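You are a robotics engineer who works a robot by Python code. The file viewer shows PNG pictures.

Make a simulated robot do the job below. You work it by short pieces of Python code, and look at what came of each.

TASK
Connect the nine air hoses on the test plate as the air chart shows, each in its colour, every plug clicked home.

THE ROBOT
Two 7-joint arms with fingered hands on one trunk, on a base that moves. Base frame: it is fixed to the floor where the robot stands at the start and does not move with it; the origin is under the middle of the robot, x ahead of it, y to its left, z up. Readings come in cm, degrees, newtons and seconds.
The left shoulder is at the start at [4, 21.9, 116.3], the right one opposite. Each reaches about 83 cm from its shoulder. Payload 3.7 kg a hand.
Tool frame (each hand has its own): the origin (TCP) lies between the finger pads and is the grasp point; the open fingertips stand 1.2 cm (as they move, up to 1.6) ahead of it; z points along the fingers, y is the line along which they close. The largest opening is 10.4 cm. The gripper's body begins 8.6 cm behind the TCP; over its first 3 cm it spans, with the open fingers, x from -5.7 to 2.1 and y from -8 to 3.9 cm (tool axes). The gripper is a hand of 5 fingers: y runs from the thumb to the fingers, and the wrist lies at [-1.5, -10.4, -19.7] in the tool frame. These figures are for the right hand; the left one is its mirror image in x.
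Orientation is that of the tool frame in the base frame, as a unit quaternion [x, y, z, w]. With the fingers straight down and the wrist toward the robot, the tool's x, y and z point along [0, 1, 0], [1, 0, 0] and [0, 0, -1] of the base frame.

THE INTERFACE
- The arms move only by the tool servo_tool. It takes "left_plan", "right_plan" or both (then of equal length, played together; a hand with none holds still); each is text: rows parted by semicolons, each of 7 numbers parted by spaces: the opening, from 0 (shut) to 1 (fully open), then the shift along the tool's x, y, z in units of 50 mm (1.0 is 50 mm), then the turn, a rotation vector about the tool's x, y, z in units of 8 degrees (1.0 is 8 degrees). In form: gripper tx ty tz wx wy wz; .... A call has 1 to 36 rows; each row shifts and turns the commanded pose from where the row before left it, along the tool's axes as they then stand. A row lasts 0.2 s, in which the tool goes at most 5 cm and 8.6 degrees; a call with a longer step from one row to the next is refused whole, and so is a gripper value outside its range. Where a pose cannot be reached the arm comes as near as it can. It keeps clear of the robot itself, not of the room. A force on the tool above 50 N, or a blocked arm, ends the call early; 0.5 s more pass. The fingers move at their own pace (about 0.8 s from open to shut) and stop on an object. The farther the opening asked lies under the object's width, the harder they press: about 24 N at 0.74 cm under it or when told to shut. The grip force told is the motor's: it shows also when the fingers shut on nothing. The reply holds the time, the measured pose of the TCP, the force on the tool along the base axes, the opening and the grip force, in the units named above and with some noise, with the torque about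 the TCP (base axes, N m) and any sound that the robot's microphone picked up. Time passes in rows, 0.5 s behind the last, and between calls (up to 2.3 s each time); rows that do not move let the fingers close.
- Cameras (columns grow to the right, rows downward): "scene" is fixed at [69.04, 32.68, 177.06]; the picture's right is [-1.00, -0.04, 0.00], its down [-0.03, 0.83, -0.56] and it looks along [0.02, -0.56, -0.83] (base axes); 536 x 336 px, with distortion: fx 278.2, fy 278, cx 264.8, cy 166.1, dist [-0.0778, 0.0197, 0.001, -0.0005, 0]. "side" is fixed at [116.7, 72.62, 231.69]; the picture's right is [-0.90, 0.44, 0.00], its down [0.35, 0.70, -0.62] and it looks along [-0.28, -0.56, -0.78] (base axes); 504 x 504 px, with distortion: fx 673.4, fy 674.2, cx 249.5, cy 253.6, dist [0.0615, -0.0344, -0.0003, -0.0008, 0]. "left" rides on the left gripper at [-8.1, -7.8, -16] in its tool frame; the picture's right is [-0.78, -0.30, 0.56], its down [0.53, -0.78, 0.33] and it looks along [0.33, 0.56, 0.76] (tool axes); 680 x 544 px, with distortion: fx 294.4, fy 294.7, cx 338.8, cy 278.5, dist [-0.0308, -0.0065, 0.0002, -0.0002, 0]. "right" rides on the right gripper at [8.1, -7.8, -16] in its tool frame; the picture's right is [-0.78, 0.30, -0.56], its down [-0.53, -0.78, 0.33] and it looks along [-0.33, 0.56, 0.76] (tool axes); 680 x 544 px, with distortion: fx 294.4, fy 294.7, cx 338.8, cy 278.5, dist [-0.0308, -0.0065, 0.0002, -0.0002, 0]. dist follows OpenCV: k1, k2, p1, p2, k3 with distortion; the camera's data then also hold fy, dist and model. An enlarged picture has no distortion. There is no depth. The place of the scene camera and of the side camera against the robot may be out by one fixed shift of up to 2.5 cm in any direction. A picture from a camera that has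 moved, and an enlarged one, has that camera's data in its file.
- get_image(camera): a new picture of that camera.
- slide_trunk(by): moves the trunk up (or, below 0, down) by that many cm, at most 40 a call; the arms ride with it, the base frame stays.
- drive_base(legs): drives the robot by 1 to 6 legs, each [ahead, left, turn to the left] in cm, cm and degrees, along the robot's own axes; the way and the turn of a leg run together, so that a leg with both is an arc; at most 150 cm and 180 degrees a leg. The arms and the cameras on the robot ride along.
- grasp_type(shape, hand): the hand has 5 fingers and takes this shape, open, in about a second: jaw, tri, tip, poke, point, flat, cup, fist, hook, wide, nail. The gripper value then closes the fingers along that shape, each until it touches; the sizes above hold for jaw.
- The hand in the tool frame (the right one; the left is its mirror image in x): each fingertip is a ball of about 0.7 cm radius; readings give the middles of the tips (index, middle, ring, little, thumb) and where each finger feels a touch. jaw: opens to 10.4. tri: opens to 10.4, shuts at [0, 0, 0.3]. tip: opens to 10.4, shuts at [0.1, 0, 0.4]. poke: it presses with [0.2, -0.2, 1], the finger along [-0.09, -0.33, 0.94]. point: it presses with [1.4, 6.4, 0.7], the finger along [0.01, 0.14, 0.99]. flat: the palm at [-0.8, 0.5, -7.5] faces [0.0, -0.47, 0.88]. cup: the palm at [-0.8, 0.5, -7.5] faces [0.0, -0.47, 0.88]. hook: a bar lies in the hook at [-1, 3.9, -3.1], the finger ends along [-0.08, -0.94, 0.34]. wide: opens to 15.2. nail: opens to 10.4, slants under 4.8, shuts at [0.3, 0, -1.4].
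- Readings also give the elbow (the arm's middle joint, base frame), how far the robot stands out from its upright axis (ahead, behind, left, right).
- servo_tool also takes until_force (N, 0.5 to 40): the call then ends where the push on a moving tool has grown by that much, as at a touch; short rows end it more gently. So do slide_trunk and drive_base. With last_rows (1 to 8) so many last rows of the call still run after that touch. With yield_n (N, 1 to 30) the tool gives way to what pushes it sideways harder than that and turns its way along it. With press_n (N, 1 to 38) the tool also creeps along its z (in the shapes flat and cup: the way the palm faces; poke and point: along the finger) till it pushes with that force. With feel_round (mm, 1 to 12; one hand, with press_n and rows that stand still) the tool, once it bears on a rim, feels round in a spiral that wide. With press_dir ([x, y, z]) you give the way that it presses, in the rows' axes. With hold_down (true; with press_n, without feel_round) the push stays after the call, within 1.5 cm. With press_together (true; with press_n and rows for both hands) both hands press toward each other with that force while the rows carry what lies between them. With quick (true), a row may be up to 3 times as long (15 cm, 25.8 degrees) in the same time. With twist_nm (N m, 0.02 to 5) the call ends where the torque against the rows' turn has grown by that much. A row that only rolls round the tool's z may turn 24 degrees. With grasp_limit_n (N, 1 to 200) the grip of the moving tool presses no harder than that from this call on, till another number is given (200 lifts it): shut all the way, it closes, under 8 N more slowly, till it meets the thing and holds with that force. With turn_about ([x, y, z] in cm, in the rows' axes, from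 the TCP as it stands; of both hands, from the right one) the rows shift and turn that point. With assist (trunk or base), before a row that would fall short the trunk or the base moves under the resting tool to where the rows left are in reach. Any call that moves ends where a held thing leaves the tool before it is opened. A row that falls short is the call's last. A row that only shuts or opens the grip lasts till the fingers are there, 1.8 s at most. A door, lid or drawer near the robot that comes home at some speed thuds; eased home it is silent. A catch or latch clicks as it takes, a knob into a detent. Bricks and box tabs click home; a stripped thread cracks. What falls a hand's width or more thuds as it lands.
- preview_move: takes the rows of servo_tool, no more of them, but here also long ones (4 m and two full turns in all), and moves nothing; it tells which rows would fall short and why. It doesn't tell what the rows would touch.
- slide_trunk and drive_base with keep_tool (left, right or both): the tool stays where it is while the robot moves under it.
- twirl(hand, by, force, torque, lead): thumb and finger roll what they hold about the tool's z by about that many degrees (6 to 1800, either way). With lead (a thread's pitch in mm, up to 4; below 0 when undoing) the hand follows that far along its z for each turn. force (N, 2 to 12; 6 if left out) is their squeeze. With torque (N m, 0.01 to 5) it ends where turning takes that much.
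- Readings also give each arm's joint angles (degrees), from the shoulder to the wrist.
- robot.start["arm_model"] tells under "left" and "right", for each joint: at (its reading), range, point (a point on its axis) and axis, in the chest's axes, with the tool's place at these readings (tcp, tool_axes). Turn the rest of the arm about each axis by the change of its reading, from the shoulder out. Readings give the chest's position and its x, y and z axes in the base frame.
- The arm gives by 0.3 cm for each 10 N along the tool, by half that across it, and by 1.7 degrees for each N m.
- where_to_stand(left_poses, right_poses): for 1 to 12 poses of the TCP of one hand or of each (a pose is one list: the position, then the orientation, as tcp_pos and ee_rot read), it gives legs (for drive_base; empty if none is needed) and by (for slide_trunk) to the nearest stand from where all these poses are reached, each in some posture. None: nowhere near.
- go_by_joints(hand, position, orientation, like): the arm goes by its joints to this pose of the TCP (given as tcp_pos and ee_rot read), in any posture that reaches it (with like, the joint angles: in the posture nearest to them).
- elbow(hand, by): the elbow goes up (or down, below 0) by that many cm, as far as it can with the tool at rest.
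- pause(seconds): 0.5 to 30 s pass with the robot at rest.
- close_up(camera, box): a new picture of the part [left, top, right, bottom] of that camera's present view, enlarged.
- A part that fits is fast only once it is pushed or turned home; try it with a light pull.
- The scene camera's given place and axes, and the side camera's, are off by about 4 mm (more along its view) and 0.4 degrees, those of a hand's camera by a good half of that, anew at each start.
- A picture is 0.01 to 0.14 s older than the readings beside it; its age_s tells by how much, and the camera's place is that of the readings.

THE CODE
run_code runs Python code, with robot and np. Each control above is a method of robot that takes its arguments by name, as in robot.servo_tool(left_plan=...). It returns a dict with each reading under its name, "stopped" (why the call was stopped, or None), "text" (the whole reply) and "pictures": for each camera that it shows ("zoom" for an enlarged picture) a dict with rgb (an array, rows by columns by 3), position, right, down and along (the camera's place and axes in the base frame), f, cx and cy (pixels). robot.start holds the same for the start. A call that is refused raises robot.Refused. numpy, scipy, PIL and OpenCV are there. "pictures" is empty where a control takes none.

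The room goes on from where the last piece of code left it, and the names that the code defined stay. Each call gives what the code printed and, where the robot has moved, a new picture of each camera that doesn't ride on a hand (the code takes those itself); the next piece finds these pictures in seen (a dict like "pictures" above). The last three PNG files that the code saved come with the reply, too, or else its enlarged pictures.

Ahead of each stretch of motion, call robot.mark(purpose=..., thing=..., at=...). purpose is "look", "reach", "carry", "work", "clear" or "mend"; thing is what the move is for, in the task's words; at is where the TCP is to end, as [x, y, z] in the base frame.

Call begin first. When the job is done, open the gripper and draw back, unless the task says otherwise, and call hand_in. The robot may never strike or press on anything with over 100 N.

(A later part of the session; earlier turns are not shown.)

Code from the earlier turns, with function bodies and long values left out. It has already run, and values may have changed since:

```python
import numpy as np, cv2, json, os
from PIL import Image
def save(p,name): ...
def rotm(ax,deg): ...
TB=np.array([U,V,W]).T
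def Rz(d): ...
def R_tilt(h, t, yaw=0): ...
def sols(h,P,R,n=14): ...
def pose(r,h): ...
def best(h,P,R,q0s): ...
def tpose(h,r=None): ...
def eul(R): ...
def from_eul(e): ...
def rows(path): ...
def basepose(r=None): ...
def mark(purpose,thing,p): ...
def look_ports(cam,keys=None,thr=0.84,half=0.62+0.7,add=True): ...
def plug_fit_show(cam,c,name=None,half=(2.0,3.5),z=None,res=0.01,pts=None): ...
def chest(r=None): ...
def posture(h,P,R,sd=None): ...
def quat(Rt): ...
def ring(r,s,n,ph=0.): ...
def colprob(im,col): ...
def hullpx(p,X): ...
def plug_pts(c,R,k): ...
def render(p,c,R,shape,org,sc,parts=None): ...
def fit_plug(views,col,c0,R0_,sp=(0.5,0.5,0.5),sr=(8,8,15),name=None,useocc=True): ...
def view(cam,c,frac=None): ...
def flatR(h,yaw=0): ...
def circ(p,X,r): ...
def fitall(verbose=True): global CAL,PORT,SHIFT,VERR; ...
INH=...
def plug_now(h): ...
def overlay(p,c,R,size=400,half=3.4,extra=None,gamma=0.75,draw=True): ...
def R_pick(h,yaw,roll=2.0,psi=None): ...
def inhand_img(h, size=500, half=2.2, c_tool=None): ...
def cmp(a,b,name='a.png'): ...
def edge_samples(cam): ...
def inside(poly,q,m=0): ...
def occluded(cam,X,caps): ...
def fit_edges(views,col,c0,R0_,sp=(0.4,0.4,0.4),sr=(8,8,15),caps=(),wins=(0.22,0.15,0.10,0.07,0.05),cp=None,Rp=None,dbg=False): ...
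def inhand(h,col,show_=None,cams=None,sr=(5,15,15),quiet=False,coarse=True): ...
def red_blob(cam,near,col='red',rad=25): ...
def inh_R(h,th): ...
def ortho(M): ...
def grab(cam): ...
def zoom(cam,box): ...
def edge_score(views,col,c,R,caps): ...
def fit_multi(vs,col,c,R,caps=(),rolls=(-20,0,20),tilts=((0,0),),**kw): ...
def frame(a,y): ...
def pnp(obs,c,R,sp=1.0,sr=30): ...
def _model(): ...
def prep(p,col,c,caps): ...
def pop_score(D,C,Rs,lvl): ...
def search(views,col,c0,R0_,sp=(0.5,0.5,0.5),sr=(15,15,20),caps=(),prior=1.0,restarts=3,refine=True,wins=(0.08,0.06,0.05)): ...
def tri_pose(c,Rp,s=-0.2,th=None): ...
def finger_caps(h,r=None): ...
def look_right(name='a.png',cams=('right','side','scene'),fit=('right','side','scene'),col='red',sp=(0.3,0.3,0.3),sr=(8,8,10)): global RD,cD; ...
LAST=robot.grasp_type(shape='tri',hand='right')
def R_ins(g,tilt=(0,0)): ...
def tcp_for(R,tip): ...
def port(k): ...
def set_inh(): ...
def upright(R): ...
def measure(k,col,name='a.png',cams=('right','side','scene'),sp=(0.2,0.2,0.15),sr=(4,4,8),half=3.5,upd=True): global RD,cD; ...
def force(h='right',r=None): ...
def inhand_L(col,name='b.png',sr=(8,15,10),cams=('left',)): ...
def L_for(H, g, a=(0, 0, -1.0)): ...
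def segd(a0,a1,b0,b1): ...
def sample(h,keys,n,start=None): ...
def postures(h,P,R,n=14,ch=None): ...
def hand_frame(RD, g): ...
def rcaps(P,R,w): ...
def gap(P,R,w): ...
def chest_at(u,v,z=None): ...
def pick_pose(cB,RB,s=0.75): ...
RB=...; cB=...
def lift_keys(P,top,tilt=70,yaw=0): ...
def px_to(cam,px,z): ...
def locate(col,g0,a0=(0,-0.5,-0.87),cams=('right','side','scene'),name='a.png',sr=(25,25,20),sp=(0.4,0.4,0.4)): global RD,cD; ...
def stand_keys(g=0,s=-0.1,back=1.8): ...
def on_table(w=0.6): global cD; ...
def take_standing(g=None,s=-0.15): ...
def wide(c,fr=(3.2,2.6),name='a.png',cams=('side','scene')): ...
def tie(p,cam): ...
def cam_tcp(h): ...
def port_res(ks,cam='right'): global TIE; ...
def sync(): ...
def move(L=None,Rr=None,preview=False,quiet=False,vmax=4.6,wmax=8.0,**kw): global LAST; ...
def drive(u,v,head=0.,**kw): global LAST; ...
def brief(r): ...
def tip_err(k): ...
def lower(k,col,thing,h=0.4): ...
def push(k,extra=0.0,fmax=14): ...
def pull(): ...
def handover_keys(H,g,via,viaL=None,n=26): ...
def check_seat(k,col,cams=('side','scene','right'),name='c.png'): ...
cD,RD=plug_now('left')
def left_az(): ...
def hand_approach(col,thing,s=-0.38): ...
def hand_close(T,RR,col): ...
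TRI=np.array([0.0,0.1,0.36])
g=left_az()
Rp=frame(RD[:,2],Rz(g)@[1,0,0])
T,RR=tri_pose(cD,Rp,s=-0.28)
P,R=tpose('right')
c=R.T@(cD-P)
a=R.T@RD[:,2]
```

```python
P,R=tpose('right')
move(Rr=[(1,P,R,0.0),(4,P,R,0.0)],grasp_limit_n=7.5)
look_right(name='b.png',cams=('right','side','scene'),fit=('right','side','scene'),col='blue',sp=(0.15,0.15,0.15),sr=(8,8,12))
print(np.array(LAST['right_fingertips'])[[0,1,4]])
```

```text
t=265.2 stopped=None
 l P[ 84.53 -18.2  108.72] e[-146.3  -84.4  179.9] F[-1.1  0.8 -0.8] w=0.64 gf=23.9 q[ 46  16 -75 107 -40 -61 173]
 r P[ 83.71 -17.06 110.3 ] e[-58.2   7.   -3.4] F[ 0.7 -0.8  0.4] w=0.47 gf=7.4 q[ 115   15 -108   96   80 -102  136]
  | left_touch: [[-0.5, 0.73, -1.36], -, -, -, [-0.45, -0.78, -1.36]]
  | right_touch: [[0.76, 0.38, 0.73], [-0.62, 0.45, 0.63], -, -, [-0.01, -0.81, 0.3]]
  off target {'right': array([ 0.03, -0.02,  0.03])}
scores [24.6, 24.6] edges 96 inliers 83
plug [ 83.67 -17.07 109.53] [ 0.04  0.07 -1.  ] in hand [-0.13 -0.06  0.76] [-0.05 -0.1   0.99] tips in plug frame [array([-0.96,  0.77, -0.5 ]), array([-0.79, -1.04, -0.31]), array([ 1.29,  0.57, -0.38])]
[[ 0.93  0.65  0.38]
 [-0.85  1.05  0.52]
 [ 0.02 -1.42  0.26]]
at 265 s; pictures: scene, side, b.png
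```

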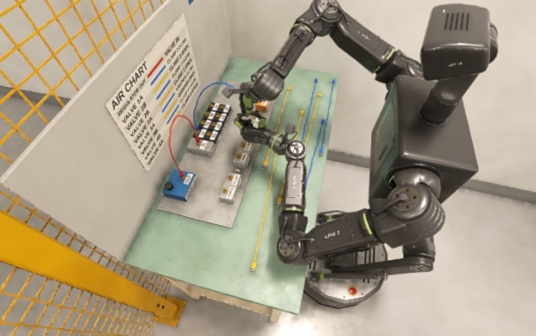

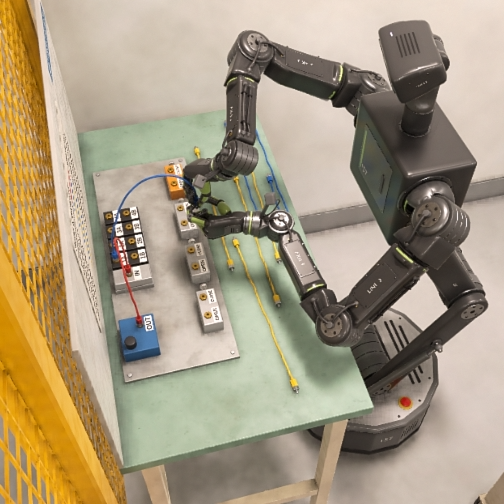

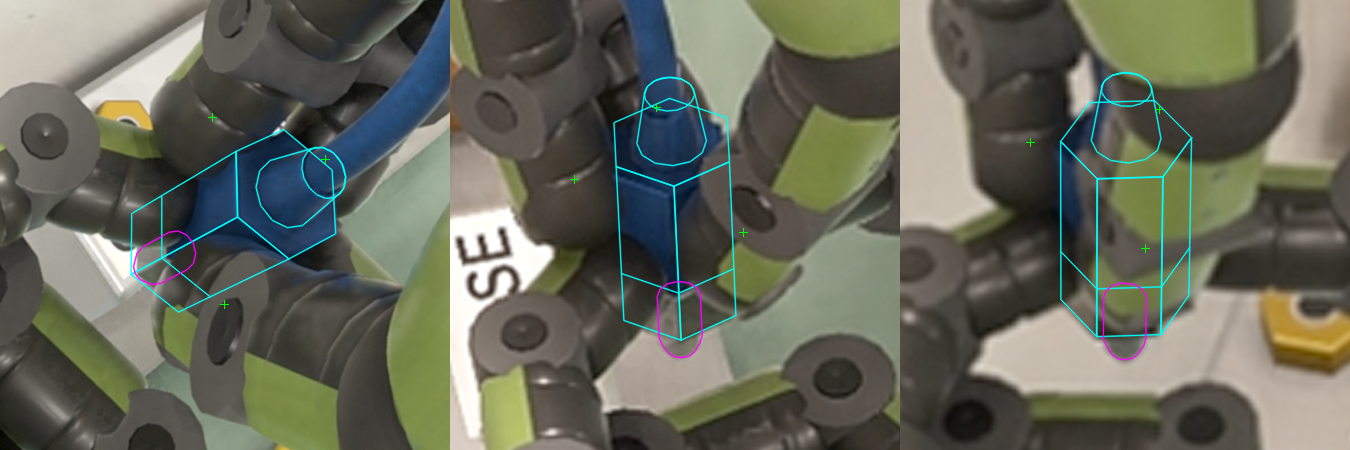

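```python
def release_keys(k,g,Ph,Rh,n=26,via=None):
    P,R=tpose('left'); z=R[:,2].copy(); z[2]=0; z/=np.linalg.norm(z); az=np.degrees(np.arctan2(z[1],z[0]))+90
    mid=(P-z*9+np.asarray(Ph))/2; mid[2]=max(P[2]-3,104)
    KL=[(2,P,R,0.26),(3,P,R,0.26),(6,P-z*3+[0,0,-0.7],R,None),(10,P-z*9+[0,0,-0.5],R_tilt('left',-85,az*0.85),None),(18,mid if via is None else via,R_tilt('left',-38,az*0.35),None),(n,Ph,Rh,0.25)]
    Ri=R_ins(g); Tp=tcp_for(Ri,port(k)+[0,0,2.5]); P,R=tpose('right')
    KR=[(8,P,R,None),(n,Tp,Ri,None)]
    return KL,KR,Tp
INH['right']=(np.array([-0.12,-0.05,0.72]),frame([-0.17,-0.03,0.98],INH['right'][1][:,1]))
P,R=tpose('right'); INH['right']=(INH['right'][0],frame([-0.17,-0.03,0.98],R.T@RD[:,1]))
KL,KR,Tp=release_keys('C2C',-50,np.array([70.1,26,92.5]),R_tilt('left',0,0))
if move(L=KL,Rr=KR,preview=True):
    mark('carry','blue hose plug to CLAMP 2 CLOSE',Tp)
    move(L=KL,Rr=KR)
    measure('C2C','blue',sp=(0.25,0.25,0.2),sr=(8,8,15)); save(grab('right'),'b.png'); print(np.array(LAST['right_fingertips'])[[0,1,4]])
```

```text
26 rows: every row is in reach
t=272.3 stopped=None
 l P[70.14 26.   92.52] e[ 0.3  0.2 -0.1] F[-0.7  0.8  0. ] w=2.58 gf=0.2 q[ 51  89 -73 132  41 -51  61]
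 r P[ 86.35 -17.18  97.54] e[-49.7   9.4  -1.8] F[-0.5  0.1  0.2] w=0.23 gf=5.2 q[ 103   17 -116   97   64  -86  137]
  | right_touch: [[0.53, 0.29, 0.17], [-0.48, 0.5, 0.52], -, -, [0.07, -0.95, 0.39]]
  off target {'left': array([0.04, 0.  , 0.02]), 'right': array([ 0.1 , -0.11,  0.02])}
scores [46.9, 45.3] edges 116 inliers 99
axis [ 0.04  0.07 -1.  ] in hand [-0.19 -0.02  0.85] [-0.09 -0.06  0.99] tip-port [0.19 0.02 2.4 ]
[[ 0.93  0.33  0.41]
 [-0.84  0.81  0.36]
 [ 0.02 -1.42  0.26]]
at 272 s; pictures: scene, side, a.png, b.png
```

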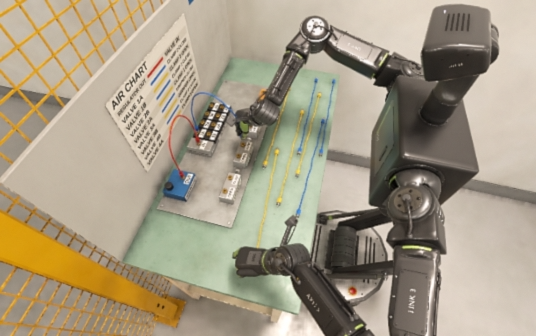

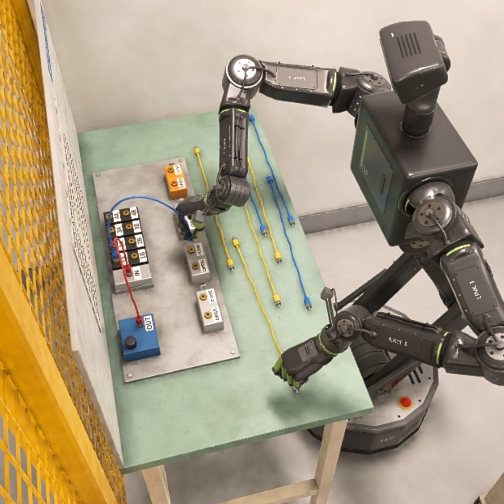

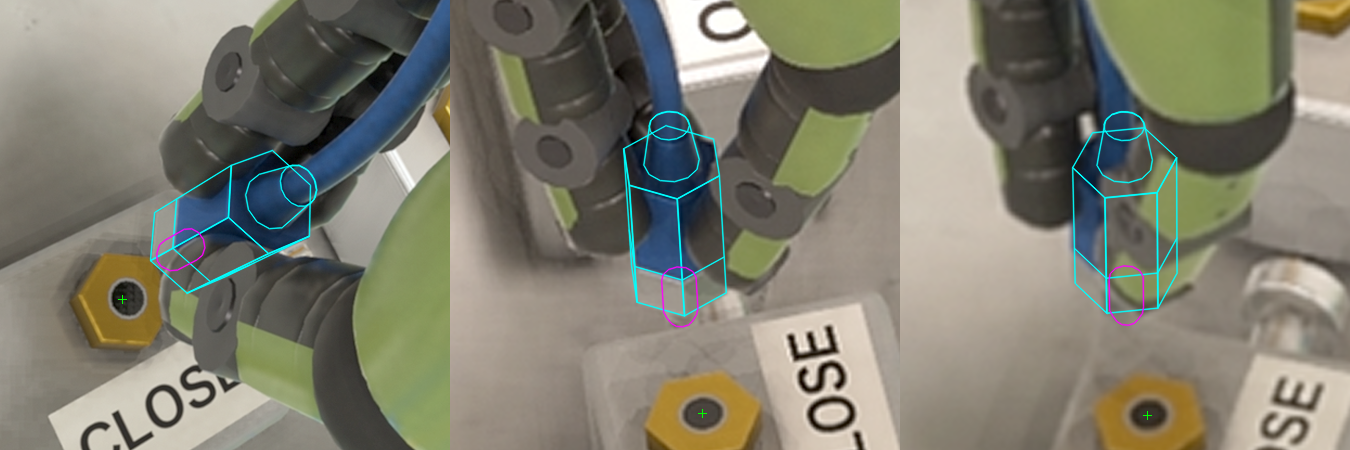

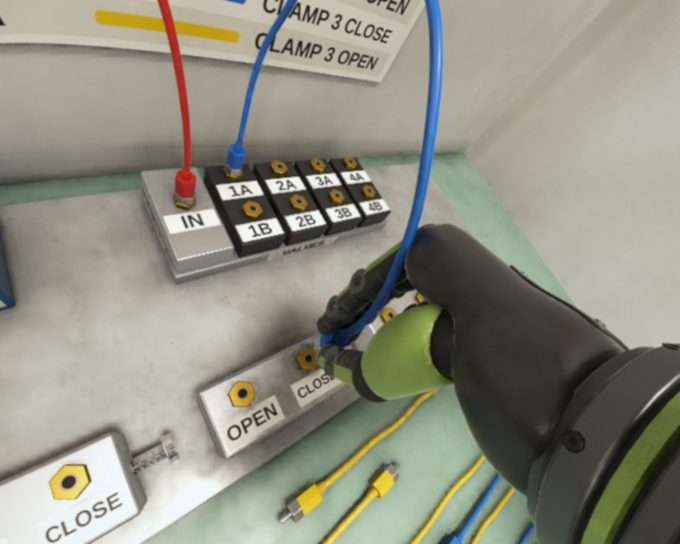

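```python
e=lower('C2C','blue','blue hose plug into CLAMP 2 CLOSE',h=0.5)
measure('C2C','blue',half=2.6); print(np.array(LAST['right_fingertips'])[[0,1,4]])
```

```text
scores [40.2, 40.0] edges 109 inliers 94
axis [ 0.   -0.01 -1.  ] in hand [-0.17 -0.04  0.79] [-0.1  -0.05  0.99] tip-port [-0.15  0.02  0.38]
scores [40.4, 40.2] edges 112 inliers 96
axis [-0.   -0.01 -1.  ] in hand [-0.15 -0.05  0.75] [-0.1  -0.06  0.99] tip-port [-0.16  0.05  0.41]
[[ 0.93  0.33  0.41]
 [-0.84  0.81  0.36]
 [ 0.02 -1.42  0.26]]
at 274 s; pictures: scene, side, a.png
```

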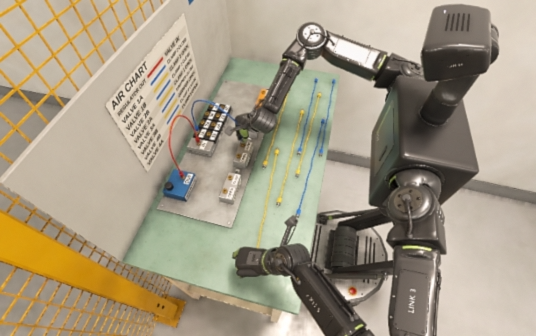

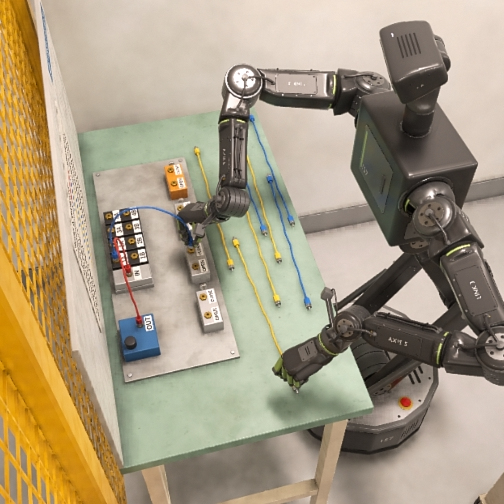

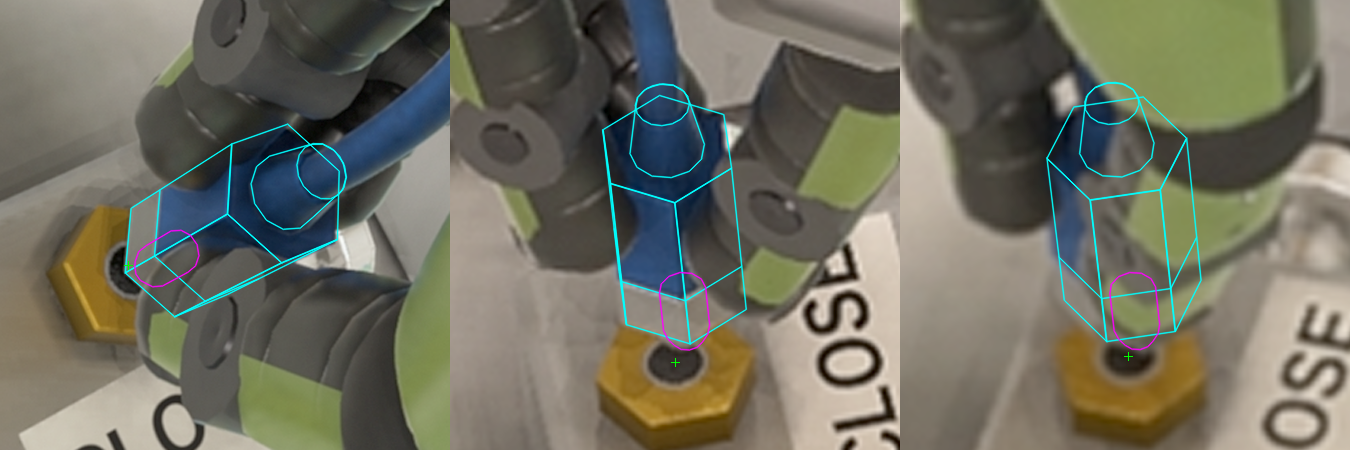

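```python
def push(k,extra=0.0,fmax=14,lim=8.5):
    e=tip_err(k); P,R=tpose('right'); d=np.array([-e[0],-e[1],0])
    r=move(Rr=[(2,P+d*0.9+[0,0,-min(0.2,max(e[2],0)*0.6)],R,None),(5,P+d+[-0.03,0,-e[2]-0.6],R,None),(11,P+d+[-0.10,0,-e[2]-1.8-extra],R,None)],until_force=fmax,grasp_limit_n=lim)
    print(np.array(LAST['right_fingertips'])[[0,1,4]].ravel())
    return 'snap' in r['text']
if push('C2C'): pull()
measure('C2C','blue',name='b.png',upd=False,sp=(0.2,0.2,0.4));
```

```text
t=276.4 stopped=None
 l P[70.09 26.03 92.52] e[ 0.3  0.2 -0.1] F[-0.  -0.3  0. ] w=2.58 gf=0.0 q[ 51  89 -73 132  41 -51  61]
 r P[ 86.36 -16.95  93.95] e[-49.5   5.2  -3.8] F[-1.7 -0.7  9.6] w=0.19 gf=8.2 q[  98   13 -118   91   63  -87  136]
  | right_touch: [[0.62, 0.25, 0.06], [-0.44, 0.6, 0.93], -, -, [0.11, -0.78, 0.43]]
  | heard: snap
  off target {'right': array([0.15, 0.03, 0.7 ])}
[ 0.84  0.32  0.43 -0.87  0.87  0.52 -0.04 -1.28  0.27]
pull [-1.64 -1.67 -1.93] moved [0.07 0.01 0.27] w 0.11 []
scores [35.3, 35.1] edges 100 inliers 85
axis [-0.04  0.01 -1.  ] in hand [-0.28  0.02  0.96] [-0.11 -0.09  0.99] tip-port [-0.02 -0.05 -1.04]
at 278 s; pictures: scene, side, b.png
```

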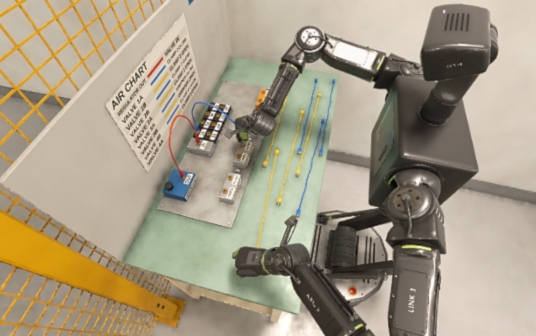

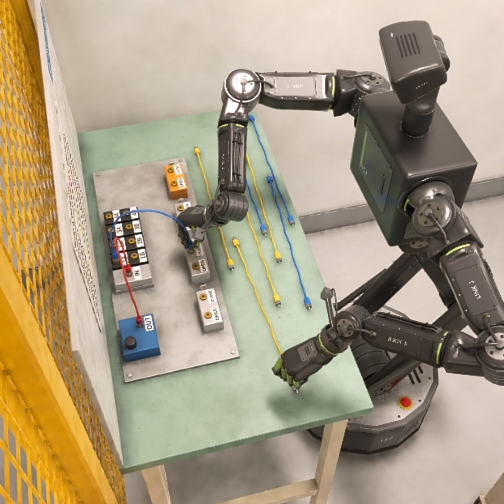

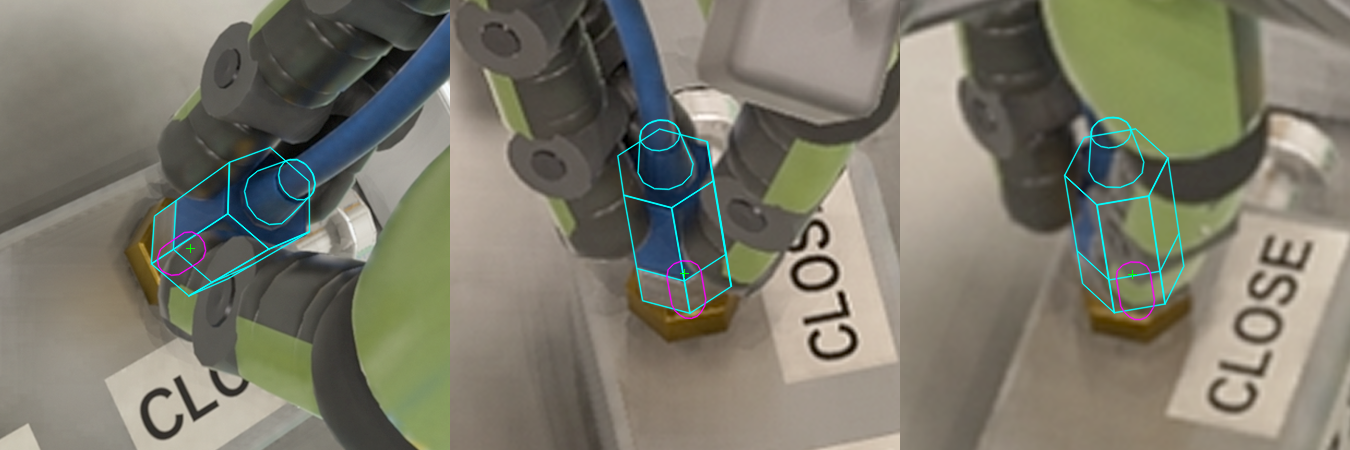

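```python
def see_lying(col,c0,yaw=0,name='a.png'):
    global cB,RB
    cB=np.array([c0[0],c0[1],86.65]); RB=flatR('left',yaw)
    vs=[v for v in(view(k,cB) for k in('left','side','scene')) if v is not None]
    cB,RB=search(vs,col,cB,RB,sp=(0.06,0.4,0.4),sr=(8,3,25),restarts=2,caps=finger_caps('left'))
    d=TB.T@grab('left')['position']-cB; cB=cB+d*(86.65-cB[2])/d[2]; print(cB,RB[:,2])
    Image.fromarray(np.hstack([overlay(v,cB,RB,450,3) for v in vs])).save(name)
def withdraw_keys(wait,Rw,n=20,side=7):
    P,R=tpose('right'); x0=R[:,0].copy(); x0[2]=0; x0/=np.linalg.norm(x0)
    return [(2,P+[0,0,-0.25],R,0.26),(3,P+[0,0,-0.25],R,0.26),(6,P-x0*2.3+[0,0,2.0],R,None),(11,P-x0*side+[0,0,5.5],R,None),(n,wait,Rw,0.25)]
see_lying('yellow',(70.1,25),4)
Pk,Rk=pick_pose(cB,RB,s=0.95); print(Pk)
KR=withdraw_keys([76,-22,101],R_tilt('right',-8,-10),n=18); KL=[(6,None,None,None),(18,Pk+[0,0,0.9],Rk,0.25)]
move(L=KL,Rr=KR,preview=True)
```

```text
scores [49.2, 49.1] edges 188 inliers 173
[70.34 24.88 86.65] [-0.05  1.   -0.01]
[70.29 26.08 86.  ]
20 rows: every row is in reach
at 278 s; pictures: scene, side, a.png
```

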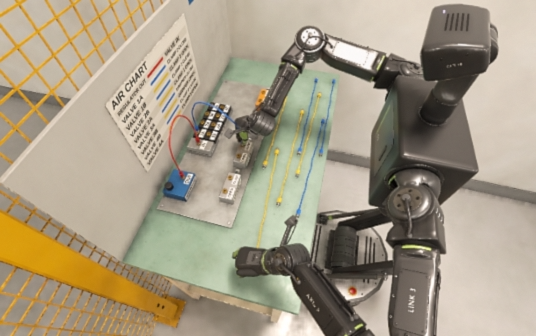

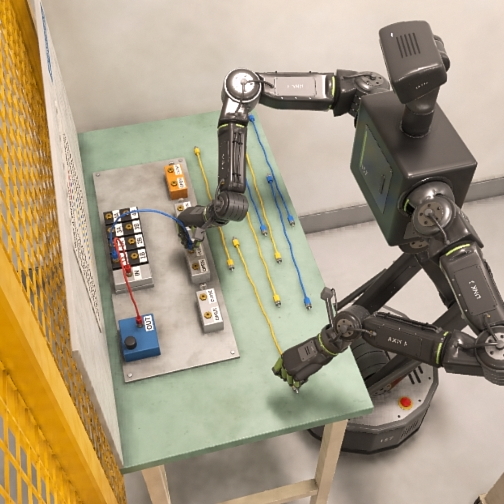

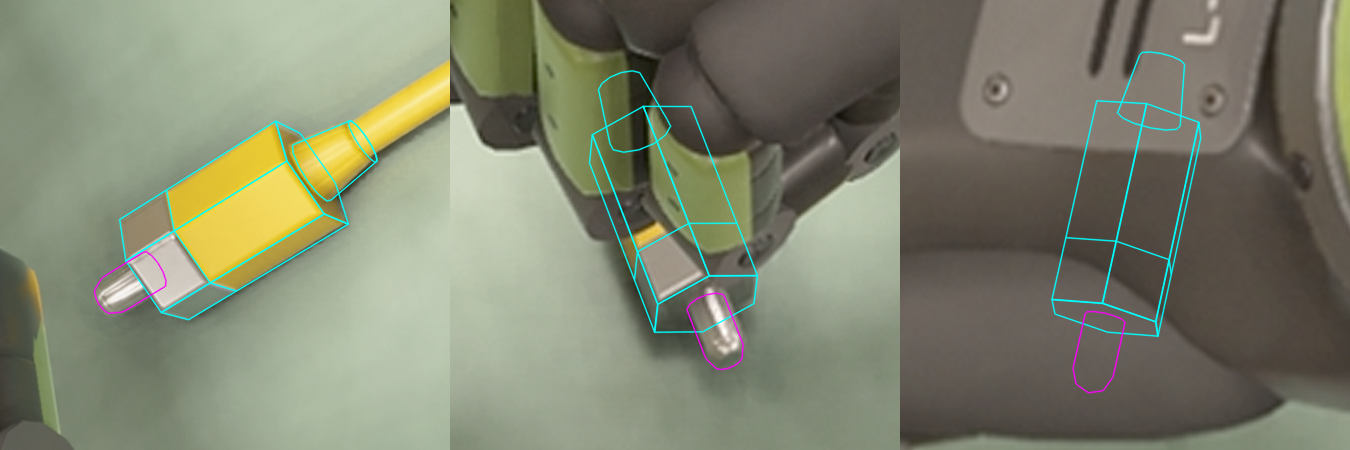

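```python
Pk,Rk=pick_pose(cB,RB,s=0.85)
KL=[(6,None,None,None),(18,Pk+[0,0,0.7],Rk,0.25)]
mark('clear','blue hose plug in CLAMP 2 CLOSE',[76,-22,101])
move(L=KL,Rr=KR)
def pinch(Pk,Rk,col,thing):
    mark('reach',thing,[Pk[0],Pk[1],85.3])
    move(L=[(4,[Pk[0],Pk[1],85.0],Rk,0.25)],until_force=4,quiet=True); print(tpose('left')[0],force('left'),LAST['stopped'])
    P,R=tpose('left')
    move(L=[(1,P,R,0.0),(3,P,R,0.0)],grasp_limit_n=14,quiet=True)
    P,R=tpose('left'); print(P,'w',LAST['left_grip_width'],LAST['left_gripper_force'],np.array(LAST['left_fingertips'])[[0,4]].ravel())
    INH['left']=(R.T@(cB-P),R.T@RB); inhand_L(col,name='a.png')
pinch(Pk,Rk,'yellow','yellow hose, left plug'); check_seat('C2C','blue',name='b.png');
```

```text
t=282.6 stopped=None
 l P[70.34 25.96 86.7 ] e[ 2.8 -0.1 -0.1] F[-0.1 -0.5  0.3] w=2.58 gf=0.1 q[ 44  84 -77 127  27 -48  71]
 r P[ 75.8  -21.99 101.16] e[-10.2   7.7  -0.1] F[-0.1  0.2 -0.2] w=2.72 gf=0.0 q[ 114   45 -121  131   54  -68  109]
  off target {'left': array([ 0.05, -0.02,  0.  ]), 'right': array([-0.2 ,  0.01,  0.16])}
[70.26 25.89 85.3 ] [-0.66  0.68  2.1 ] stopped in row 4 (left hand): the force on the tool changed by as much as was asked; the commanded pose now lies on the row's line, as far along as the tool got
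[70.23 25.92 85.31] w 0.93 14.1 [-0.48  1.02 -1.42 -0.37 -1.34 -1.56]
scores [49.8, 49.6] edges 96 inliers 90
left in hand [-1.11  0.08 -1.27] theta 90.8 swivel 1.0 axis [-0.03  1.    0.01]
scores [120.2, 120.2] edges 290 inliers 234
C2C tip-port [ 0.02 -0.05 -0.9 ]
at 286 s; pictures: scene, side, a.png, b.png
```

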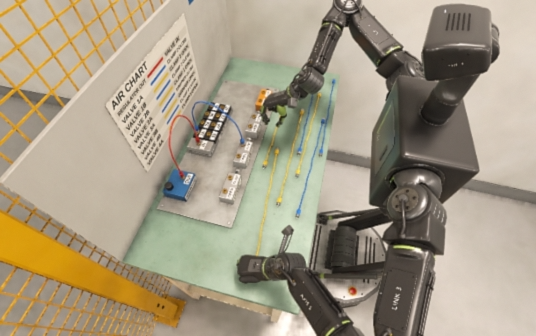

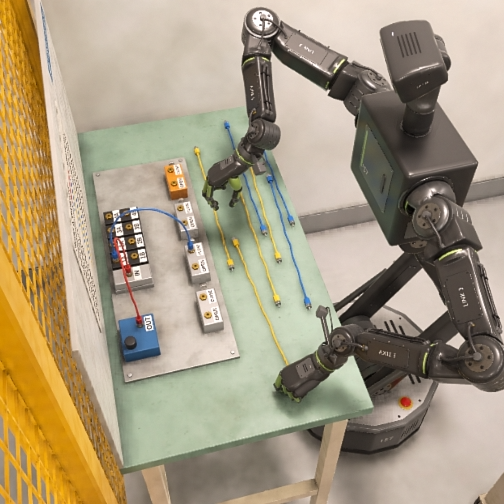

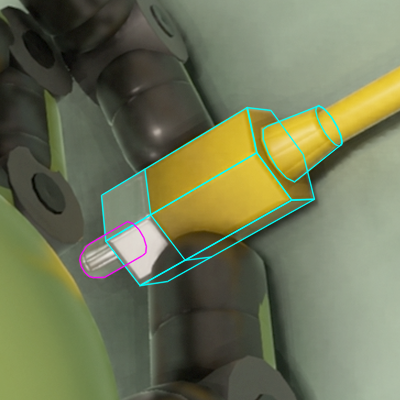

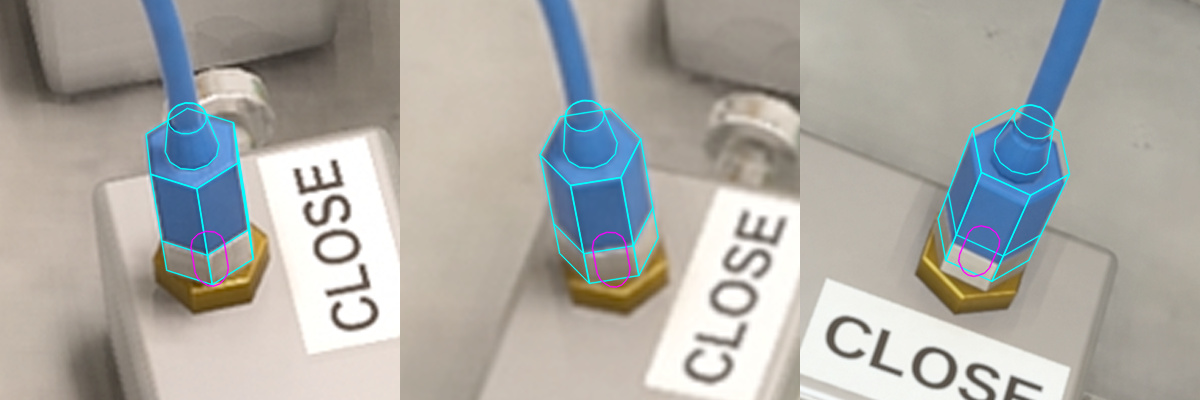

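```python
def lift(top,col,thing,tilt=52,yaw=-8,Rr=None):
    P,R=tpose('left'); K=lift_keys(P,top,tilt,yaw)
    if move(L=K,Rr=Rr,preview=True):
        mark('carry',thing,top)
        move(L=K,Rr=Rr,grasp_limit_n=30) if Rr is None else move(L=K,Rr=Rr,grasp_limit_n=30)
        print(np.array(LAST['left_fingertips'])[[0,4]].ravel()); inhand_L(col,name='a.png',sr=(8,25,10)); save(grab('right'),'b.png'); return True
lift(np.array([72,10,131.5]),'yellow','yellow hose, lifted so its far plug stands')
```

```text
28 rows: every row is in reach
t=292.6 stopped=None
 l P[ 72.3    9.82 131.49] e[-8.9 52.1  0.9] F[-1.1  0.3 -0.5] w=0.72 gf=24.4 q[ 150   24 -108  113   88 -106   45]
 r P[ 75.94 -22.24 101.25] e[-10.3   7.8  -0.1] F[-0.7  1.1  1. ] w=2.74 gf=0.0 q[ 114   45 -121  131   54  -68  109]
  | left_touch: [[-0.35, 0.67, -1.49], -, -, -, [-0.16, -0.8, -1.57]]
  off target {'left': array([ 0.3 , -0.18, -0.01])}
[-0.37  0.97 -1.4  -0.13 -1.17 -1.62]
scores [40.8, 40.7] edges 87 inliers 84
left in hand [-1.02  0.15 -1.1 ] theta 93.4 swivel 3.3 axis [0.14 0.55 0.82]
at 293 s; pictures: scene, side, a.png, b.png
```

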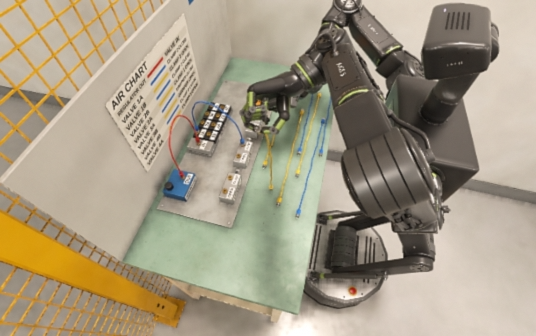

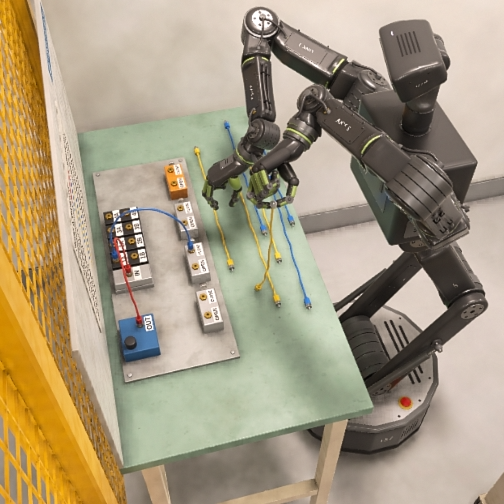

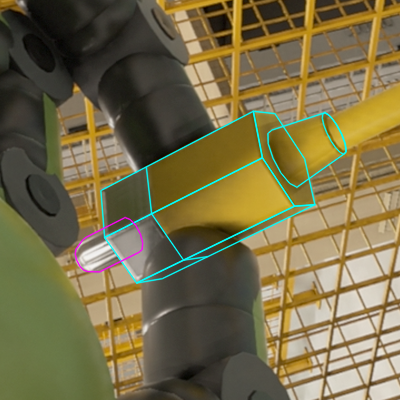

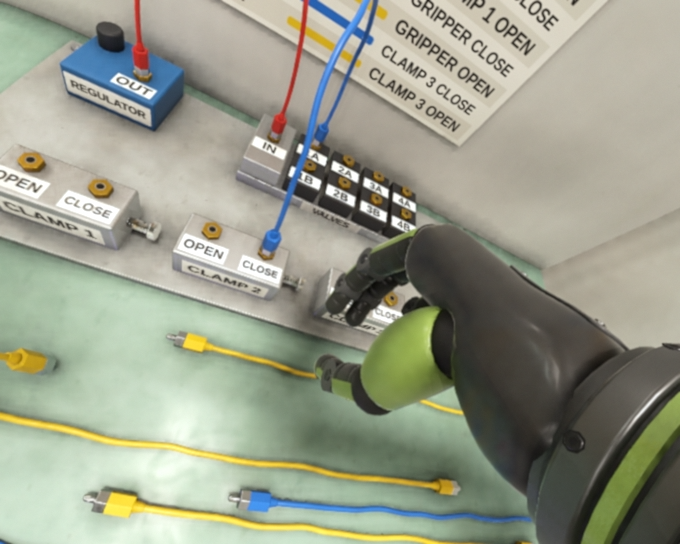

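```python
locate('yellow',px_to('right',(28,360),88.4),a0=(0,-0.35,-0.93)); print('tip z',cD[2]+2.66*RD[2,2])
for g in(0,-15):
    T,RR,K=stand_keys(g,s=-0.15); print(g,T,eul(RR),end=' '); move(Rr=K+[(18,T,RR,None)],preview=True)
```

```text
scores [140.8, 140.8] edges 219 inliers 198
plug [71.63 -3.02 88.44] [ 0.1  -0.41 -0.91] in hand [16.24 -7.69 15.14] [-0.51  0.17  0.84] tips in plug frame [array([-17.43,  15.28,  -3.12]), array([-18.98,  15.56,  -2.17]), array([-19.27,  11.5 ,  -3.37])]
tip z 86.03117654430504
0 [71.49 -2.88 88.92] [  1.07 -13.55  -5.1 ] 18 rows: every row is in reach
-15 [71.47 -2.85 88.9 ] [-12.78 -11.65 -10.8 ] 18 rows: every row is in reach
at 293 s; pictures: scene, side, a.png
```

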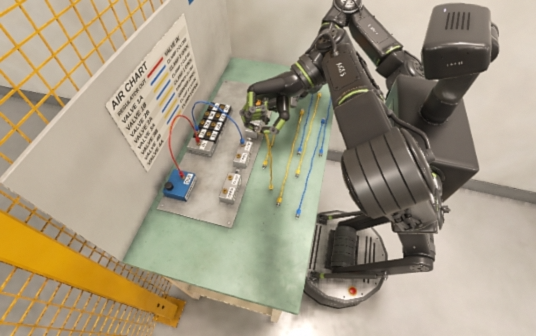

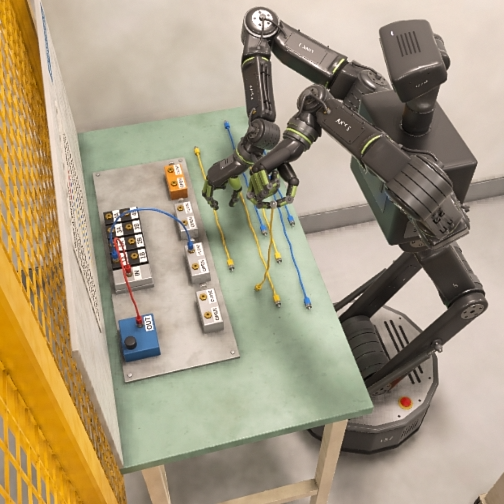

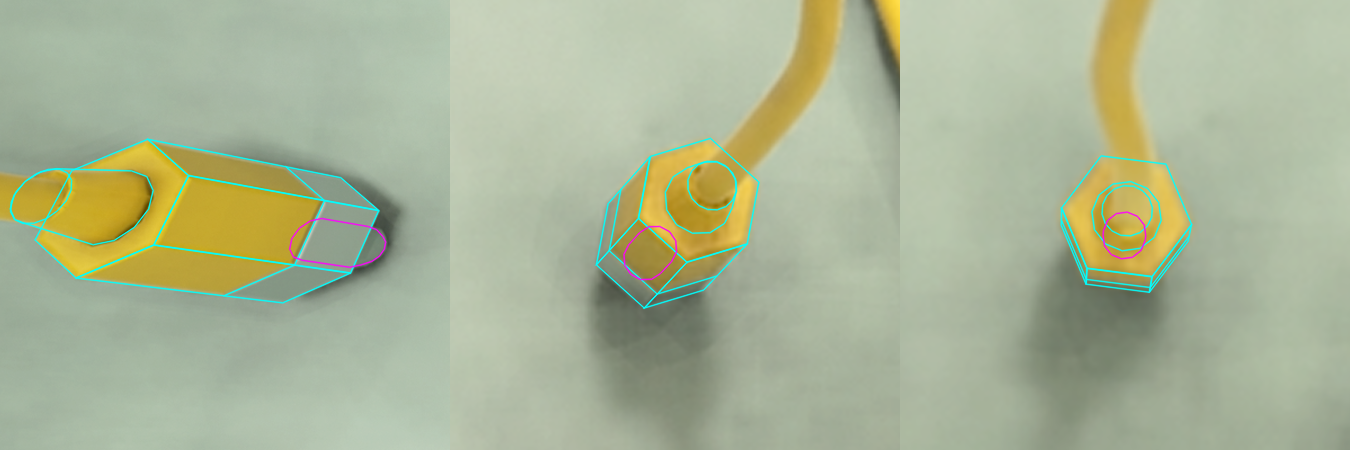

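```python
def stand_keys(g=0,s=-0.05,back=0.3,th=16):
    Rp=frame(RD[:,2],Rz(g)@[1,0,0]); T,RR=tri_pose(cD,Rp,s=s,th=th); up=-RD[:,2]
    return T,RR,[(9,T+up*4.5-RR[:,0]*3.5,RR,0.25),(13,T+up*1.8-RR[:,0]*0.4,RR,0.24),(17,T+up*back,RR,0.22)]
def at_tips():
    P,R=tpose('right'); c=R.T@(cD-P); a=R.T@RD[:,2]; s=(0.36-c[2])/a[2]; q=c+a*s; print('at tips',q[:2],'s %.2f'%s,'axis',a); return q,s
T,RR,K=stand_keys(0)
mark('reach','yellow hose, far plug',T)
move(Rr=K)
look_right(col='yellow',sp=(0.3,0.3,0.15),sr=(8,8,15)); print('tip z',cD[2]+2.66*RD[2,2]); at_tips()
```

```text
t=296.7 stopped=None
 l P[ 72.16  10.2  131.47] e[-8.7 52.1  0.8] F[-1.2  0.4  0.1] w=0.71 gf=24.1 q[ 151   24 -108  112   89 -106   43]
 r P[71.34 -2.69 89.05] e[ 1.7 -8.6 -4.9] F[ 0.7  0.7 -0.4] w=2.40 gf=0.1 q[  88   -1 -114  109   44  -93  114]
  | left_touch: [[-0.43, 0.69, -1.52], -, -, -, [-0.24, -0.85, -1.55]]
  off target {'right': array([-0.13,  0.13, -0.05])}
scores [98.1, 97.7] edges 121 inliers 110
plug [71.57 -2.64 88.21] [ 0.07 -0.47 -0.88] in hand [0.17 0.15 0.85] [-0.34 -0.03  0.94] tips in plug frame [array([ 1.16,  1.26, -0.62]), array([-0.38,  2.  , -0.08]), array([-1.12, -1.91, -0.37])]
tip z 85.86886756322909
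at tips [0.34 0.17] s -0.52 axis [-0.34 -0.03  0.94]
at 297 s; pictures: scene, side, a.png
```

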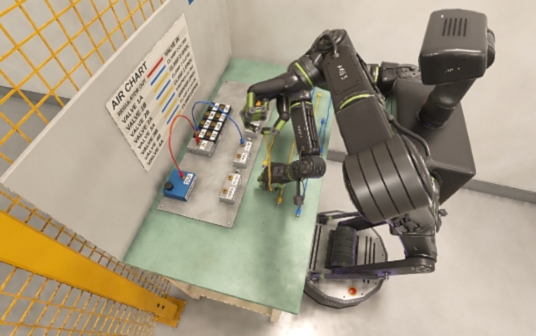

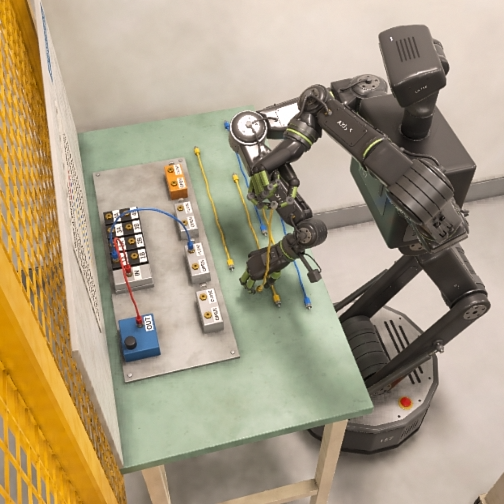

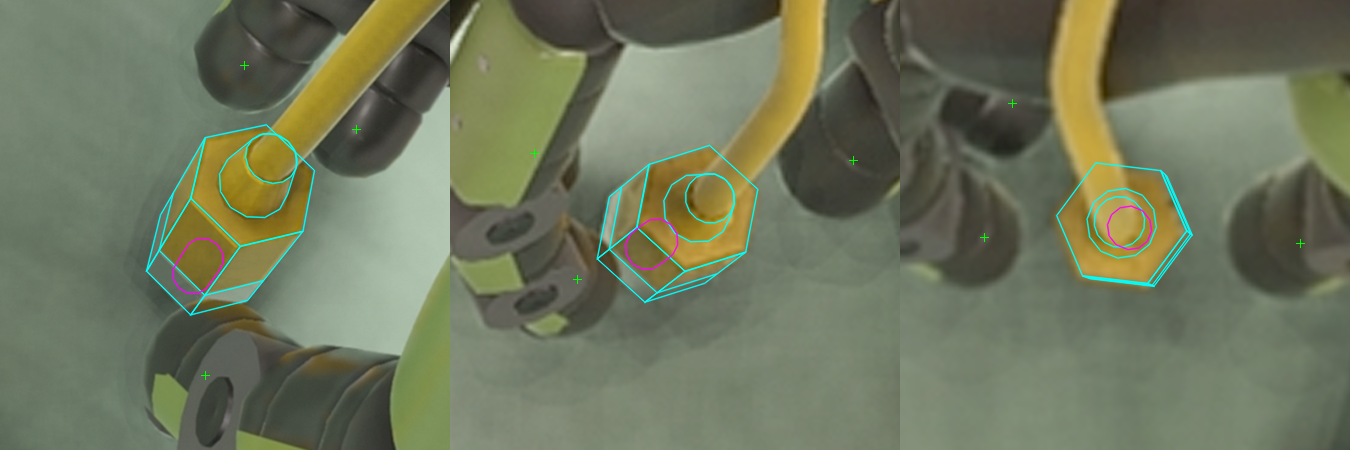

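```python
P,R=tpose('right'); Rp=frame(RD[:,2],R[:,1]); T,RR=tri_pose(cD,Rp,s=-0.1,th=21); T=T+RR[:,0]*0.05
move(Rr=[(3,T,RR,0.2),(4,T,RR,0.2)])
look_right(col='yellow',sp=(0.2,0.2,0.15),sr=(6,6,10)); q,s=at_tips()
def close_on(col,name='b.png'):
    q,s=at_tips(); P,R=tpose('right'); d=R@np.array([q[0]-TRI[0],q[1]-TRI[1],0]); d=d*(np.linalg.norm(d)>0.08)
    K=[(2,P+d,R,None),(3,P+d,R,0.0),(6,P+d,R,0.0)] if d.any() else [(1,P,R,0.0),(4,P,R,0.0)]
    move(Rr=K,grasp_limit_n=7.5)
    look_right(name=name,col=col,sp=(0.15,0.15,0.15),sr=(6,6,12)); at_tips(); print(np.array(LAST['right_fingertips'])[[0,1,4]].ravel())
if np.hypot(q[0],q[1]-0.1)<0.3: close_on('yellow')
```

```text
t=297.9 stopped=None
 l P[ 72.16  10.2  131.47] e[-8.7 52.1  0.8] F[-0.1  0.3 -0.5] w=0.71 gf=23.3 q[ 151   24 -108  112   89 -106   43]
 r P[71.73 -2.39 88.7 ] e[ 1.  -7.5 -3.5] F[-0.1 -0.2  0.5] w=2.03 gf=0.1 q[  87    0 -113  108   44  -92  114]
  | left_touch: [[-0.43, 0.61, -1.48], -, -, -, [-0.31, -0.81, -1.51]]
  off target {'right': array([0.29, 0.11, 0.06])}
scores [68.0, 67.8] edges 126 inliers 90
plug [71.59 -2.48 88.45] [ 0.07 -0.47 -0.88] in hand [-0.05 -0.16  0.25] [-0.35  0.01  0.94] tips in plug frame [array([ 1.44,  1.49, -0.19]), array([-0.11,  1.96,  0.43]), array([-0.48, -1.51, -0.02])]
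at tips [-0.09 -0.16] s 0.11 axis [-0.35  0.01  0.94]
at tips [-0.09 -0.16] s 0.11 axis [-0.35  0.01  0.94]
t=300.1 stopped=None
 l P[ 72.16  10.2  131.47] e[-8.7 52.1  0.8] F[-0.  -0.2 -0.1] w=0.71 gf=23.9 q[ 151   24 -108  112   89 -106   43]
 r P[71.36 -2.5  88.56] e[ 0.9 -7.5 -3.6] F[-0.   0.2  0.3] w=0.90 gf=5.2 q[  87    0 -113  109   44  -92  114]
  | left_touch: [[-0.46, 0.62, -1.47], -, -, -, [-0.24, -0.79, -1.55]]
  | right_touch: [[0.56, 0.68, 0.33], [-0.43, 0.75, 0.51], -, -, [0.14, -0.69, 0.3]]
  off target {'right': array([-0.11, -0.01, -0.13])}
scores [56.6, 56.5] edges 106 inliers 81
plug [71.47 -2.43 88.46] [ 0.14 -0.43 -0.89] in hand [0.08 0.1  0.11] [-0.31  0.08  0.95] tips in plug frame [array([1.11, 0.58, 0.13]), array([-0.51,  1.1 ,  0.69]), array([-0.38, -1.21,  0.1 ])]
at tips [-0.    0.13] s 0.27 axis [-0.31  0.08  0.95]
[ 0.88  1.03  0.42 -0.91  1.03  0.43  0.06 -1.15  0.31]
at 300 s; pictures: scene, side, a.png, b.png
```

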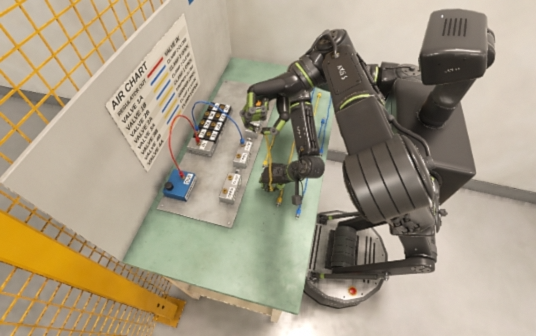

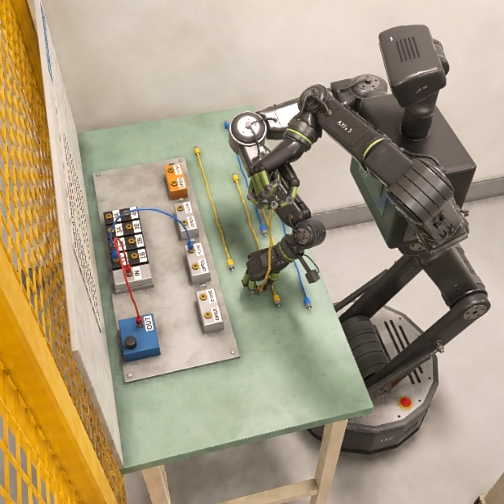

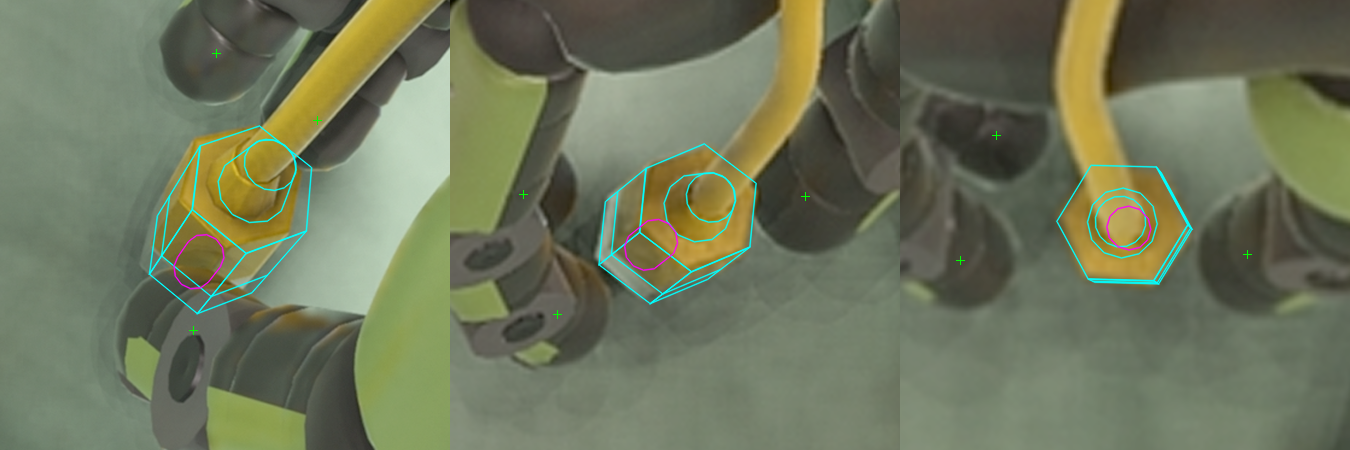

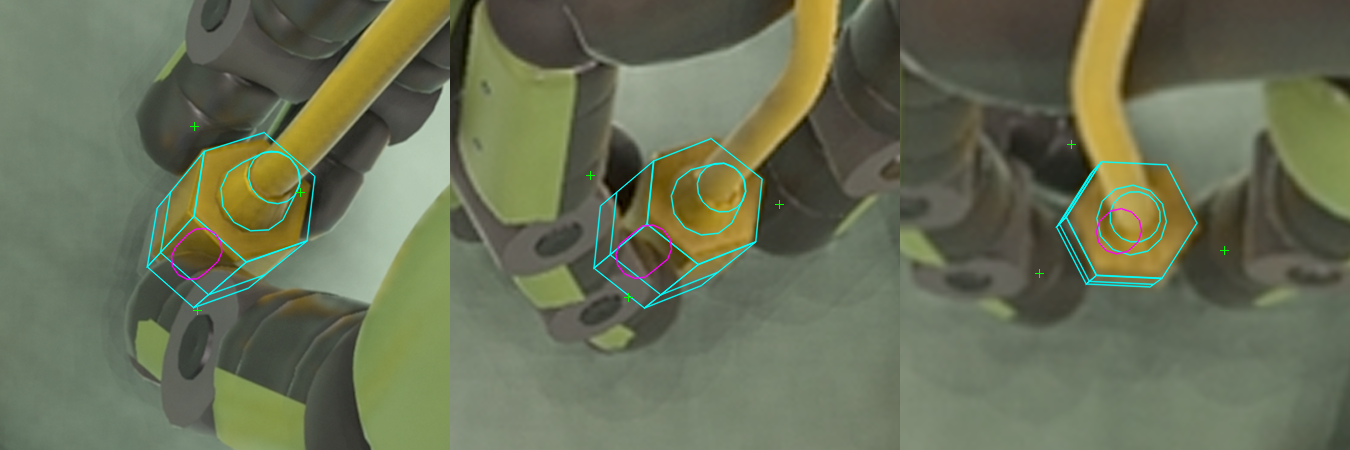

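```python
set_inh(); P,R=tpose('right'); Ri=R_ins(-15); Tp=tcp_for(Ri,port('1B')+[0,0,2.5]); print(Tp,eul(Ri))
KR=[(3,P+[0,0.3,1.6],R,None),(11,[80,-3,99],R_ins(-10),None),(19,[95,-6.5,99],Ri,None),(26,[98.3,-15,98],Ri,None),(31,Tp,Ri,None)]
KL=[(4,None,None,None),(19,[83,16,127],R_tilt('left',38,0),None),(31,[85,1,122],R_tilt('left',28,8),None)]
move(L=KL,Rr=KR,preview=True)
```

```text
[100.9  -18.88  96.87] [-16.47  17.99   4.76]
31 rows: every row is in reach
at 300 s; pictures: scene, side
```

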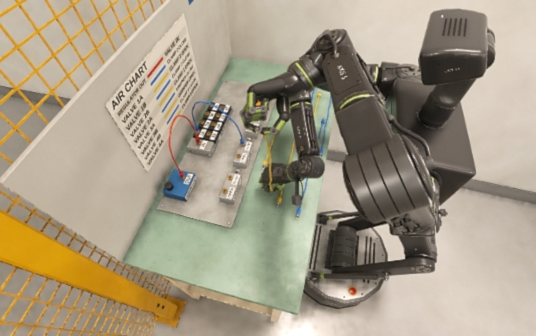

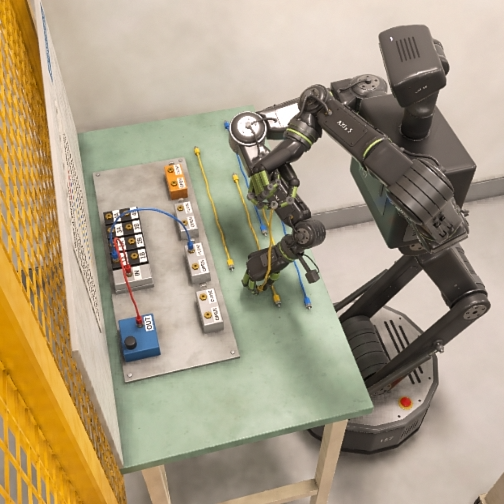

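```python
mark('carry','yellow hose plug to VALVE 1B',Tp)
move(L=KL,Rr=KR)
measure('1B','yellow',sp=(0.25,0.25,0.2),sr=(6,6,12)); save(grab('right'),'b.png'); print(np.array(LAST['right_fingertips'])[[0,1,4]].ravel()); wide([95,-18,103],fr=(4,3.2),name='c.png')
```

```text
t=307.3 stopped=None
 l P[ 84.91   0.71 122.09] e[ 8.1 27.9 -0.5] F[ 0.1 -0.3  0.2] w=0.71 gf=23.8 q[ 130    9 -110   82   86  -96   62]
 r P[100.69 -19.04  96.73] e[-16.1  18.2   4.6] F[-0.4 -0.5 -0.7] w=0.69 gf=5.4 q[ 86  24 -92  63  66 -53  70]
  | left_touch: [[-0.37, 0.61, -1.39], -, -, -, [-0.34, -0.8, -1.53]]
  | right_touch: [[0.52, 0.7, 0.3], [-0.57, 0.7, 0.69], -, -, [0.1, -0.71, 0.27]]
  off target {'left': array([-0.09, -0.29,  0.09]), 'right': array([-0.22, -0.15, -0.14])}
scores [83.4, 80.9] edges 163 inliers 138
axis [-0.04  0.08 -1.  ] in hand [0.05 0.08 0.28] [-0.25  0.01  0.97] tip-port [-0.36  0.1   2.2 ]
[ 0.97  0.93  0.35 -0.94  1.04  0.37  0.06 -1.15  0.31]
at 307 s; pictures: scene, side, a.png, b.png, c.png
```

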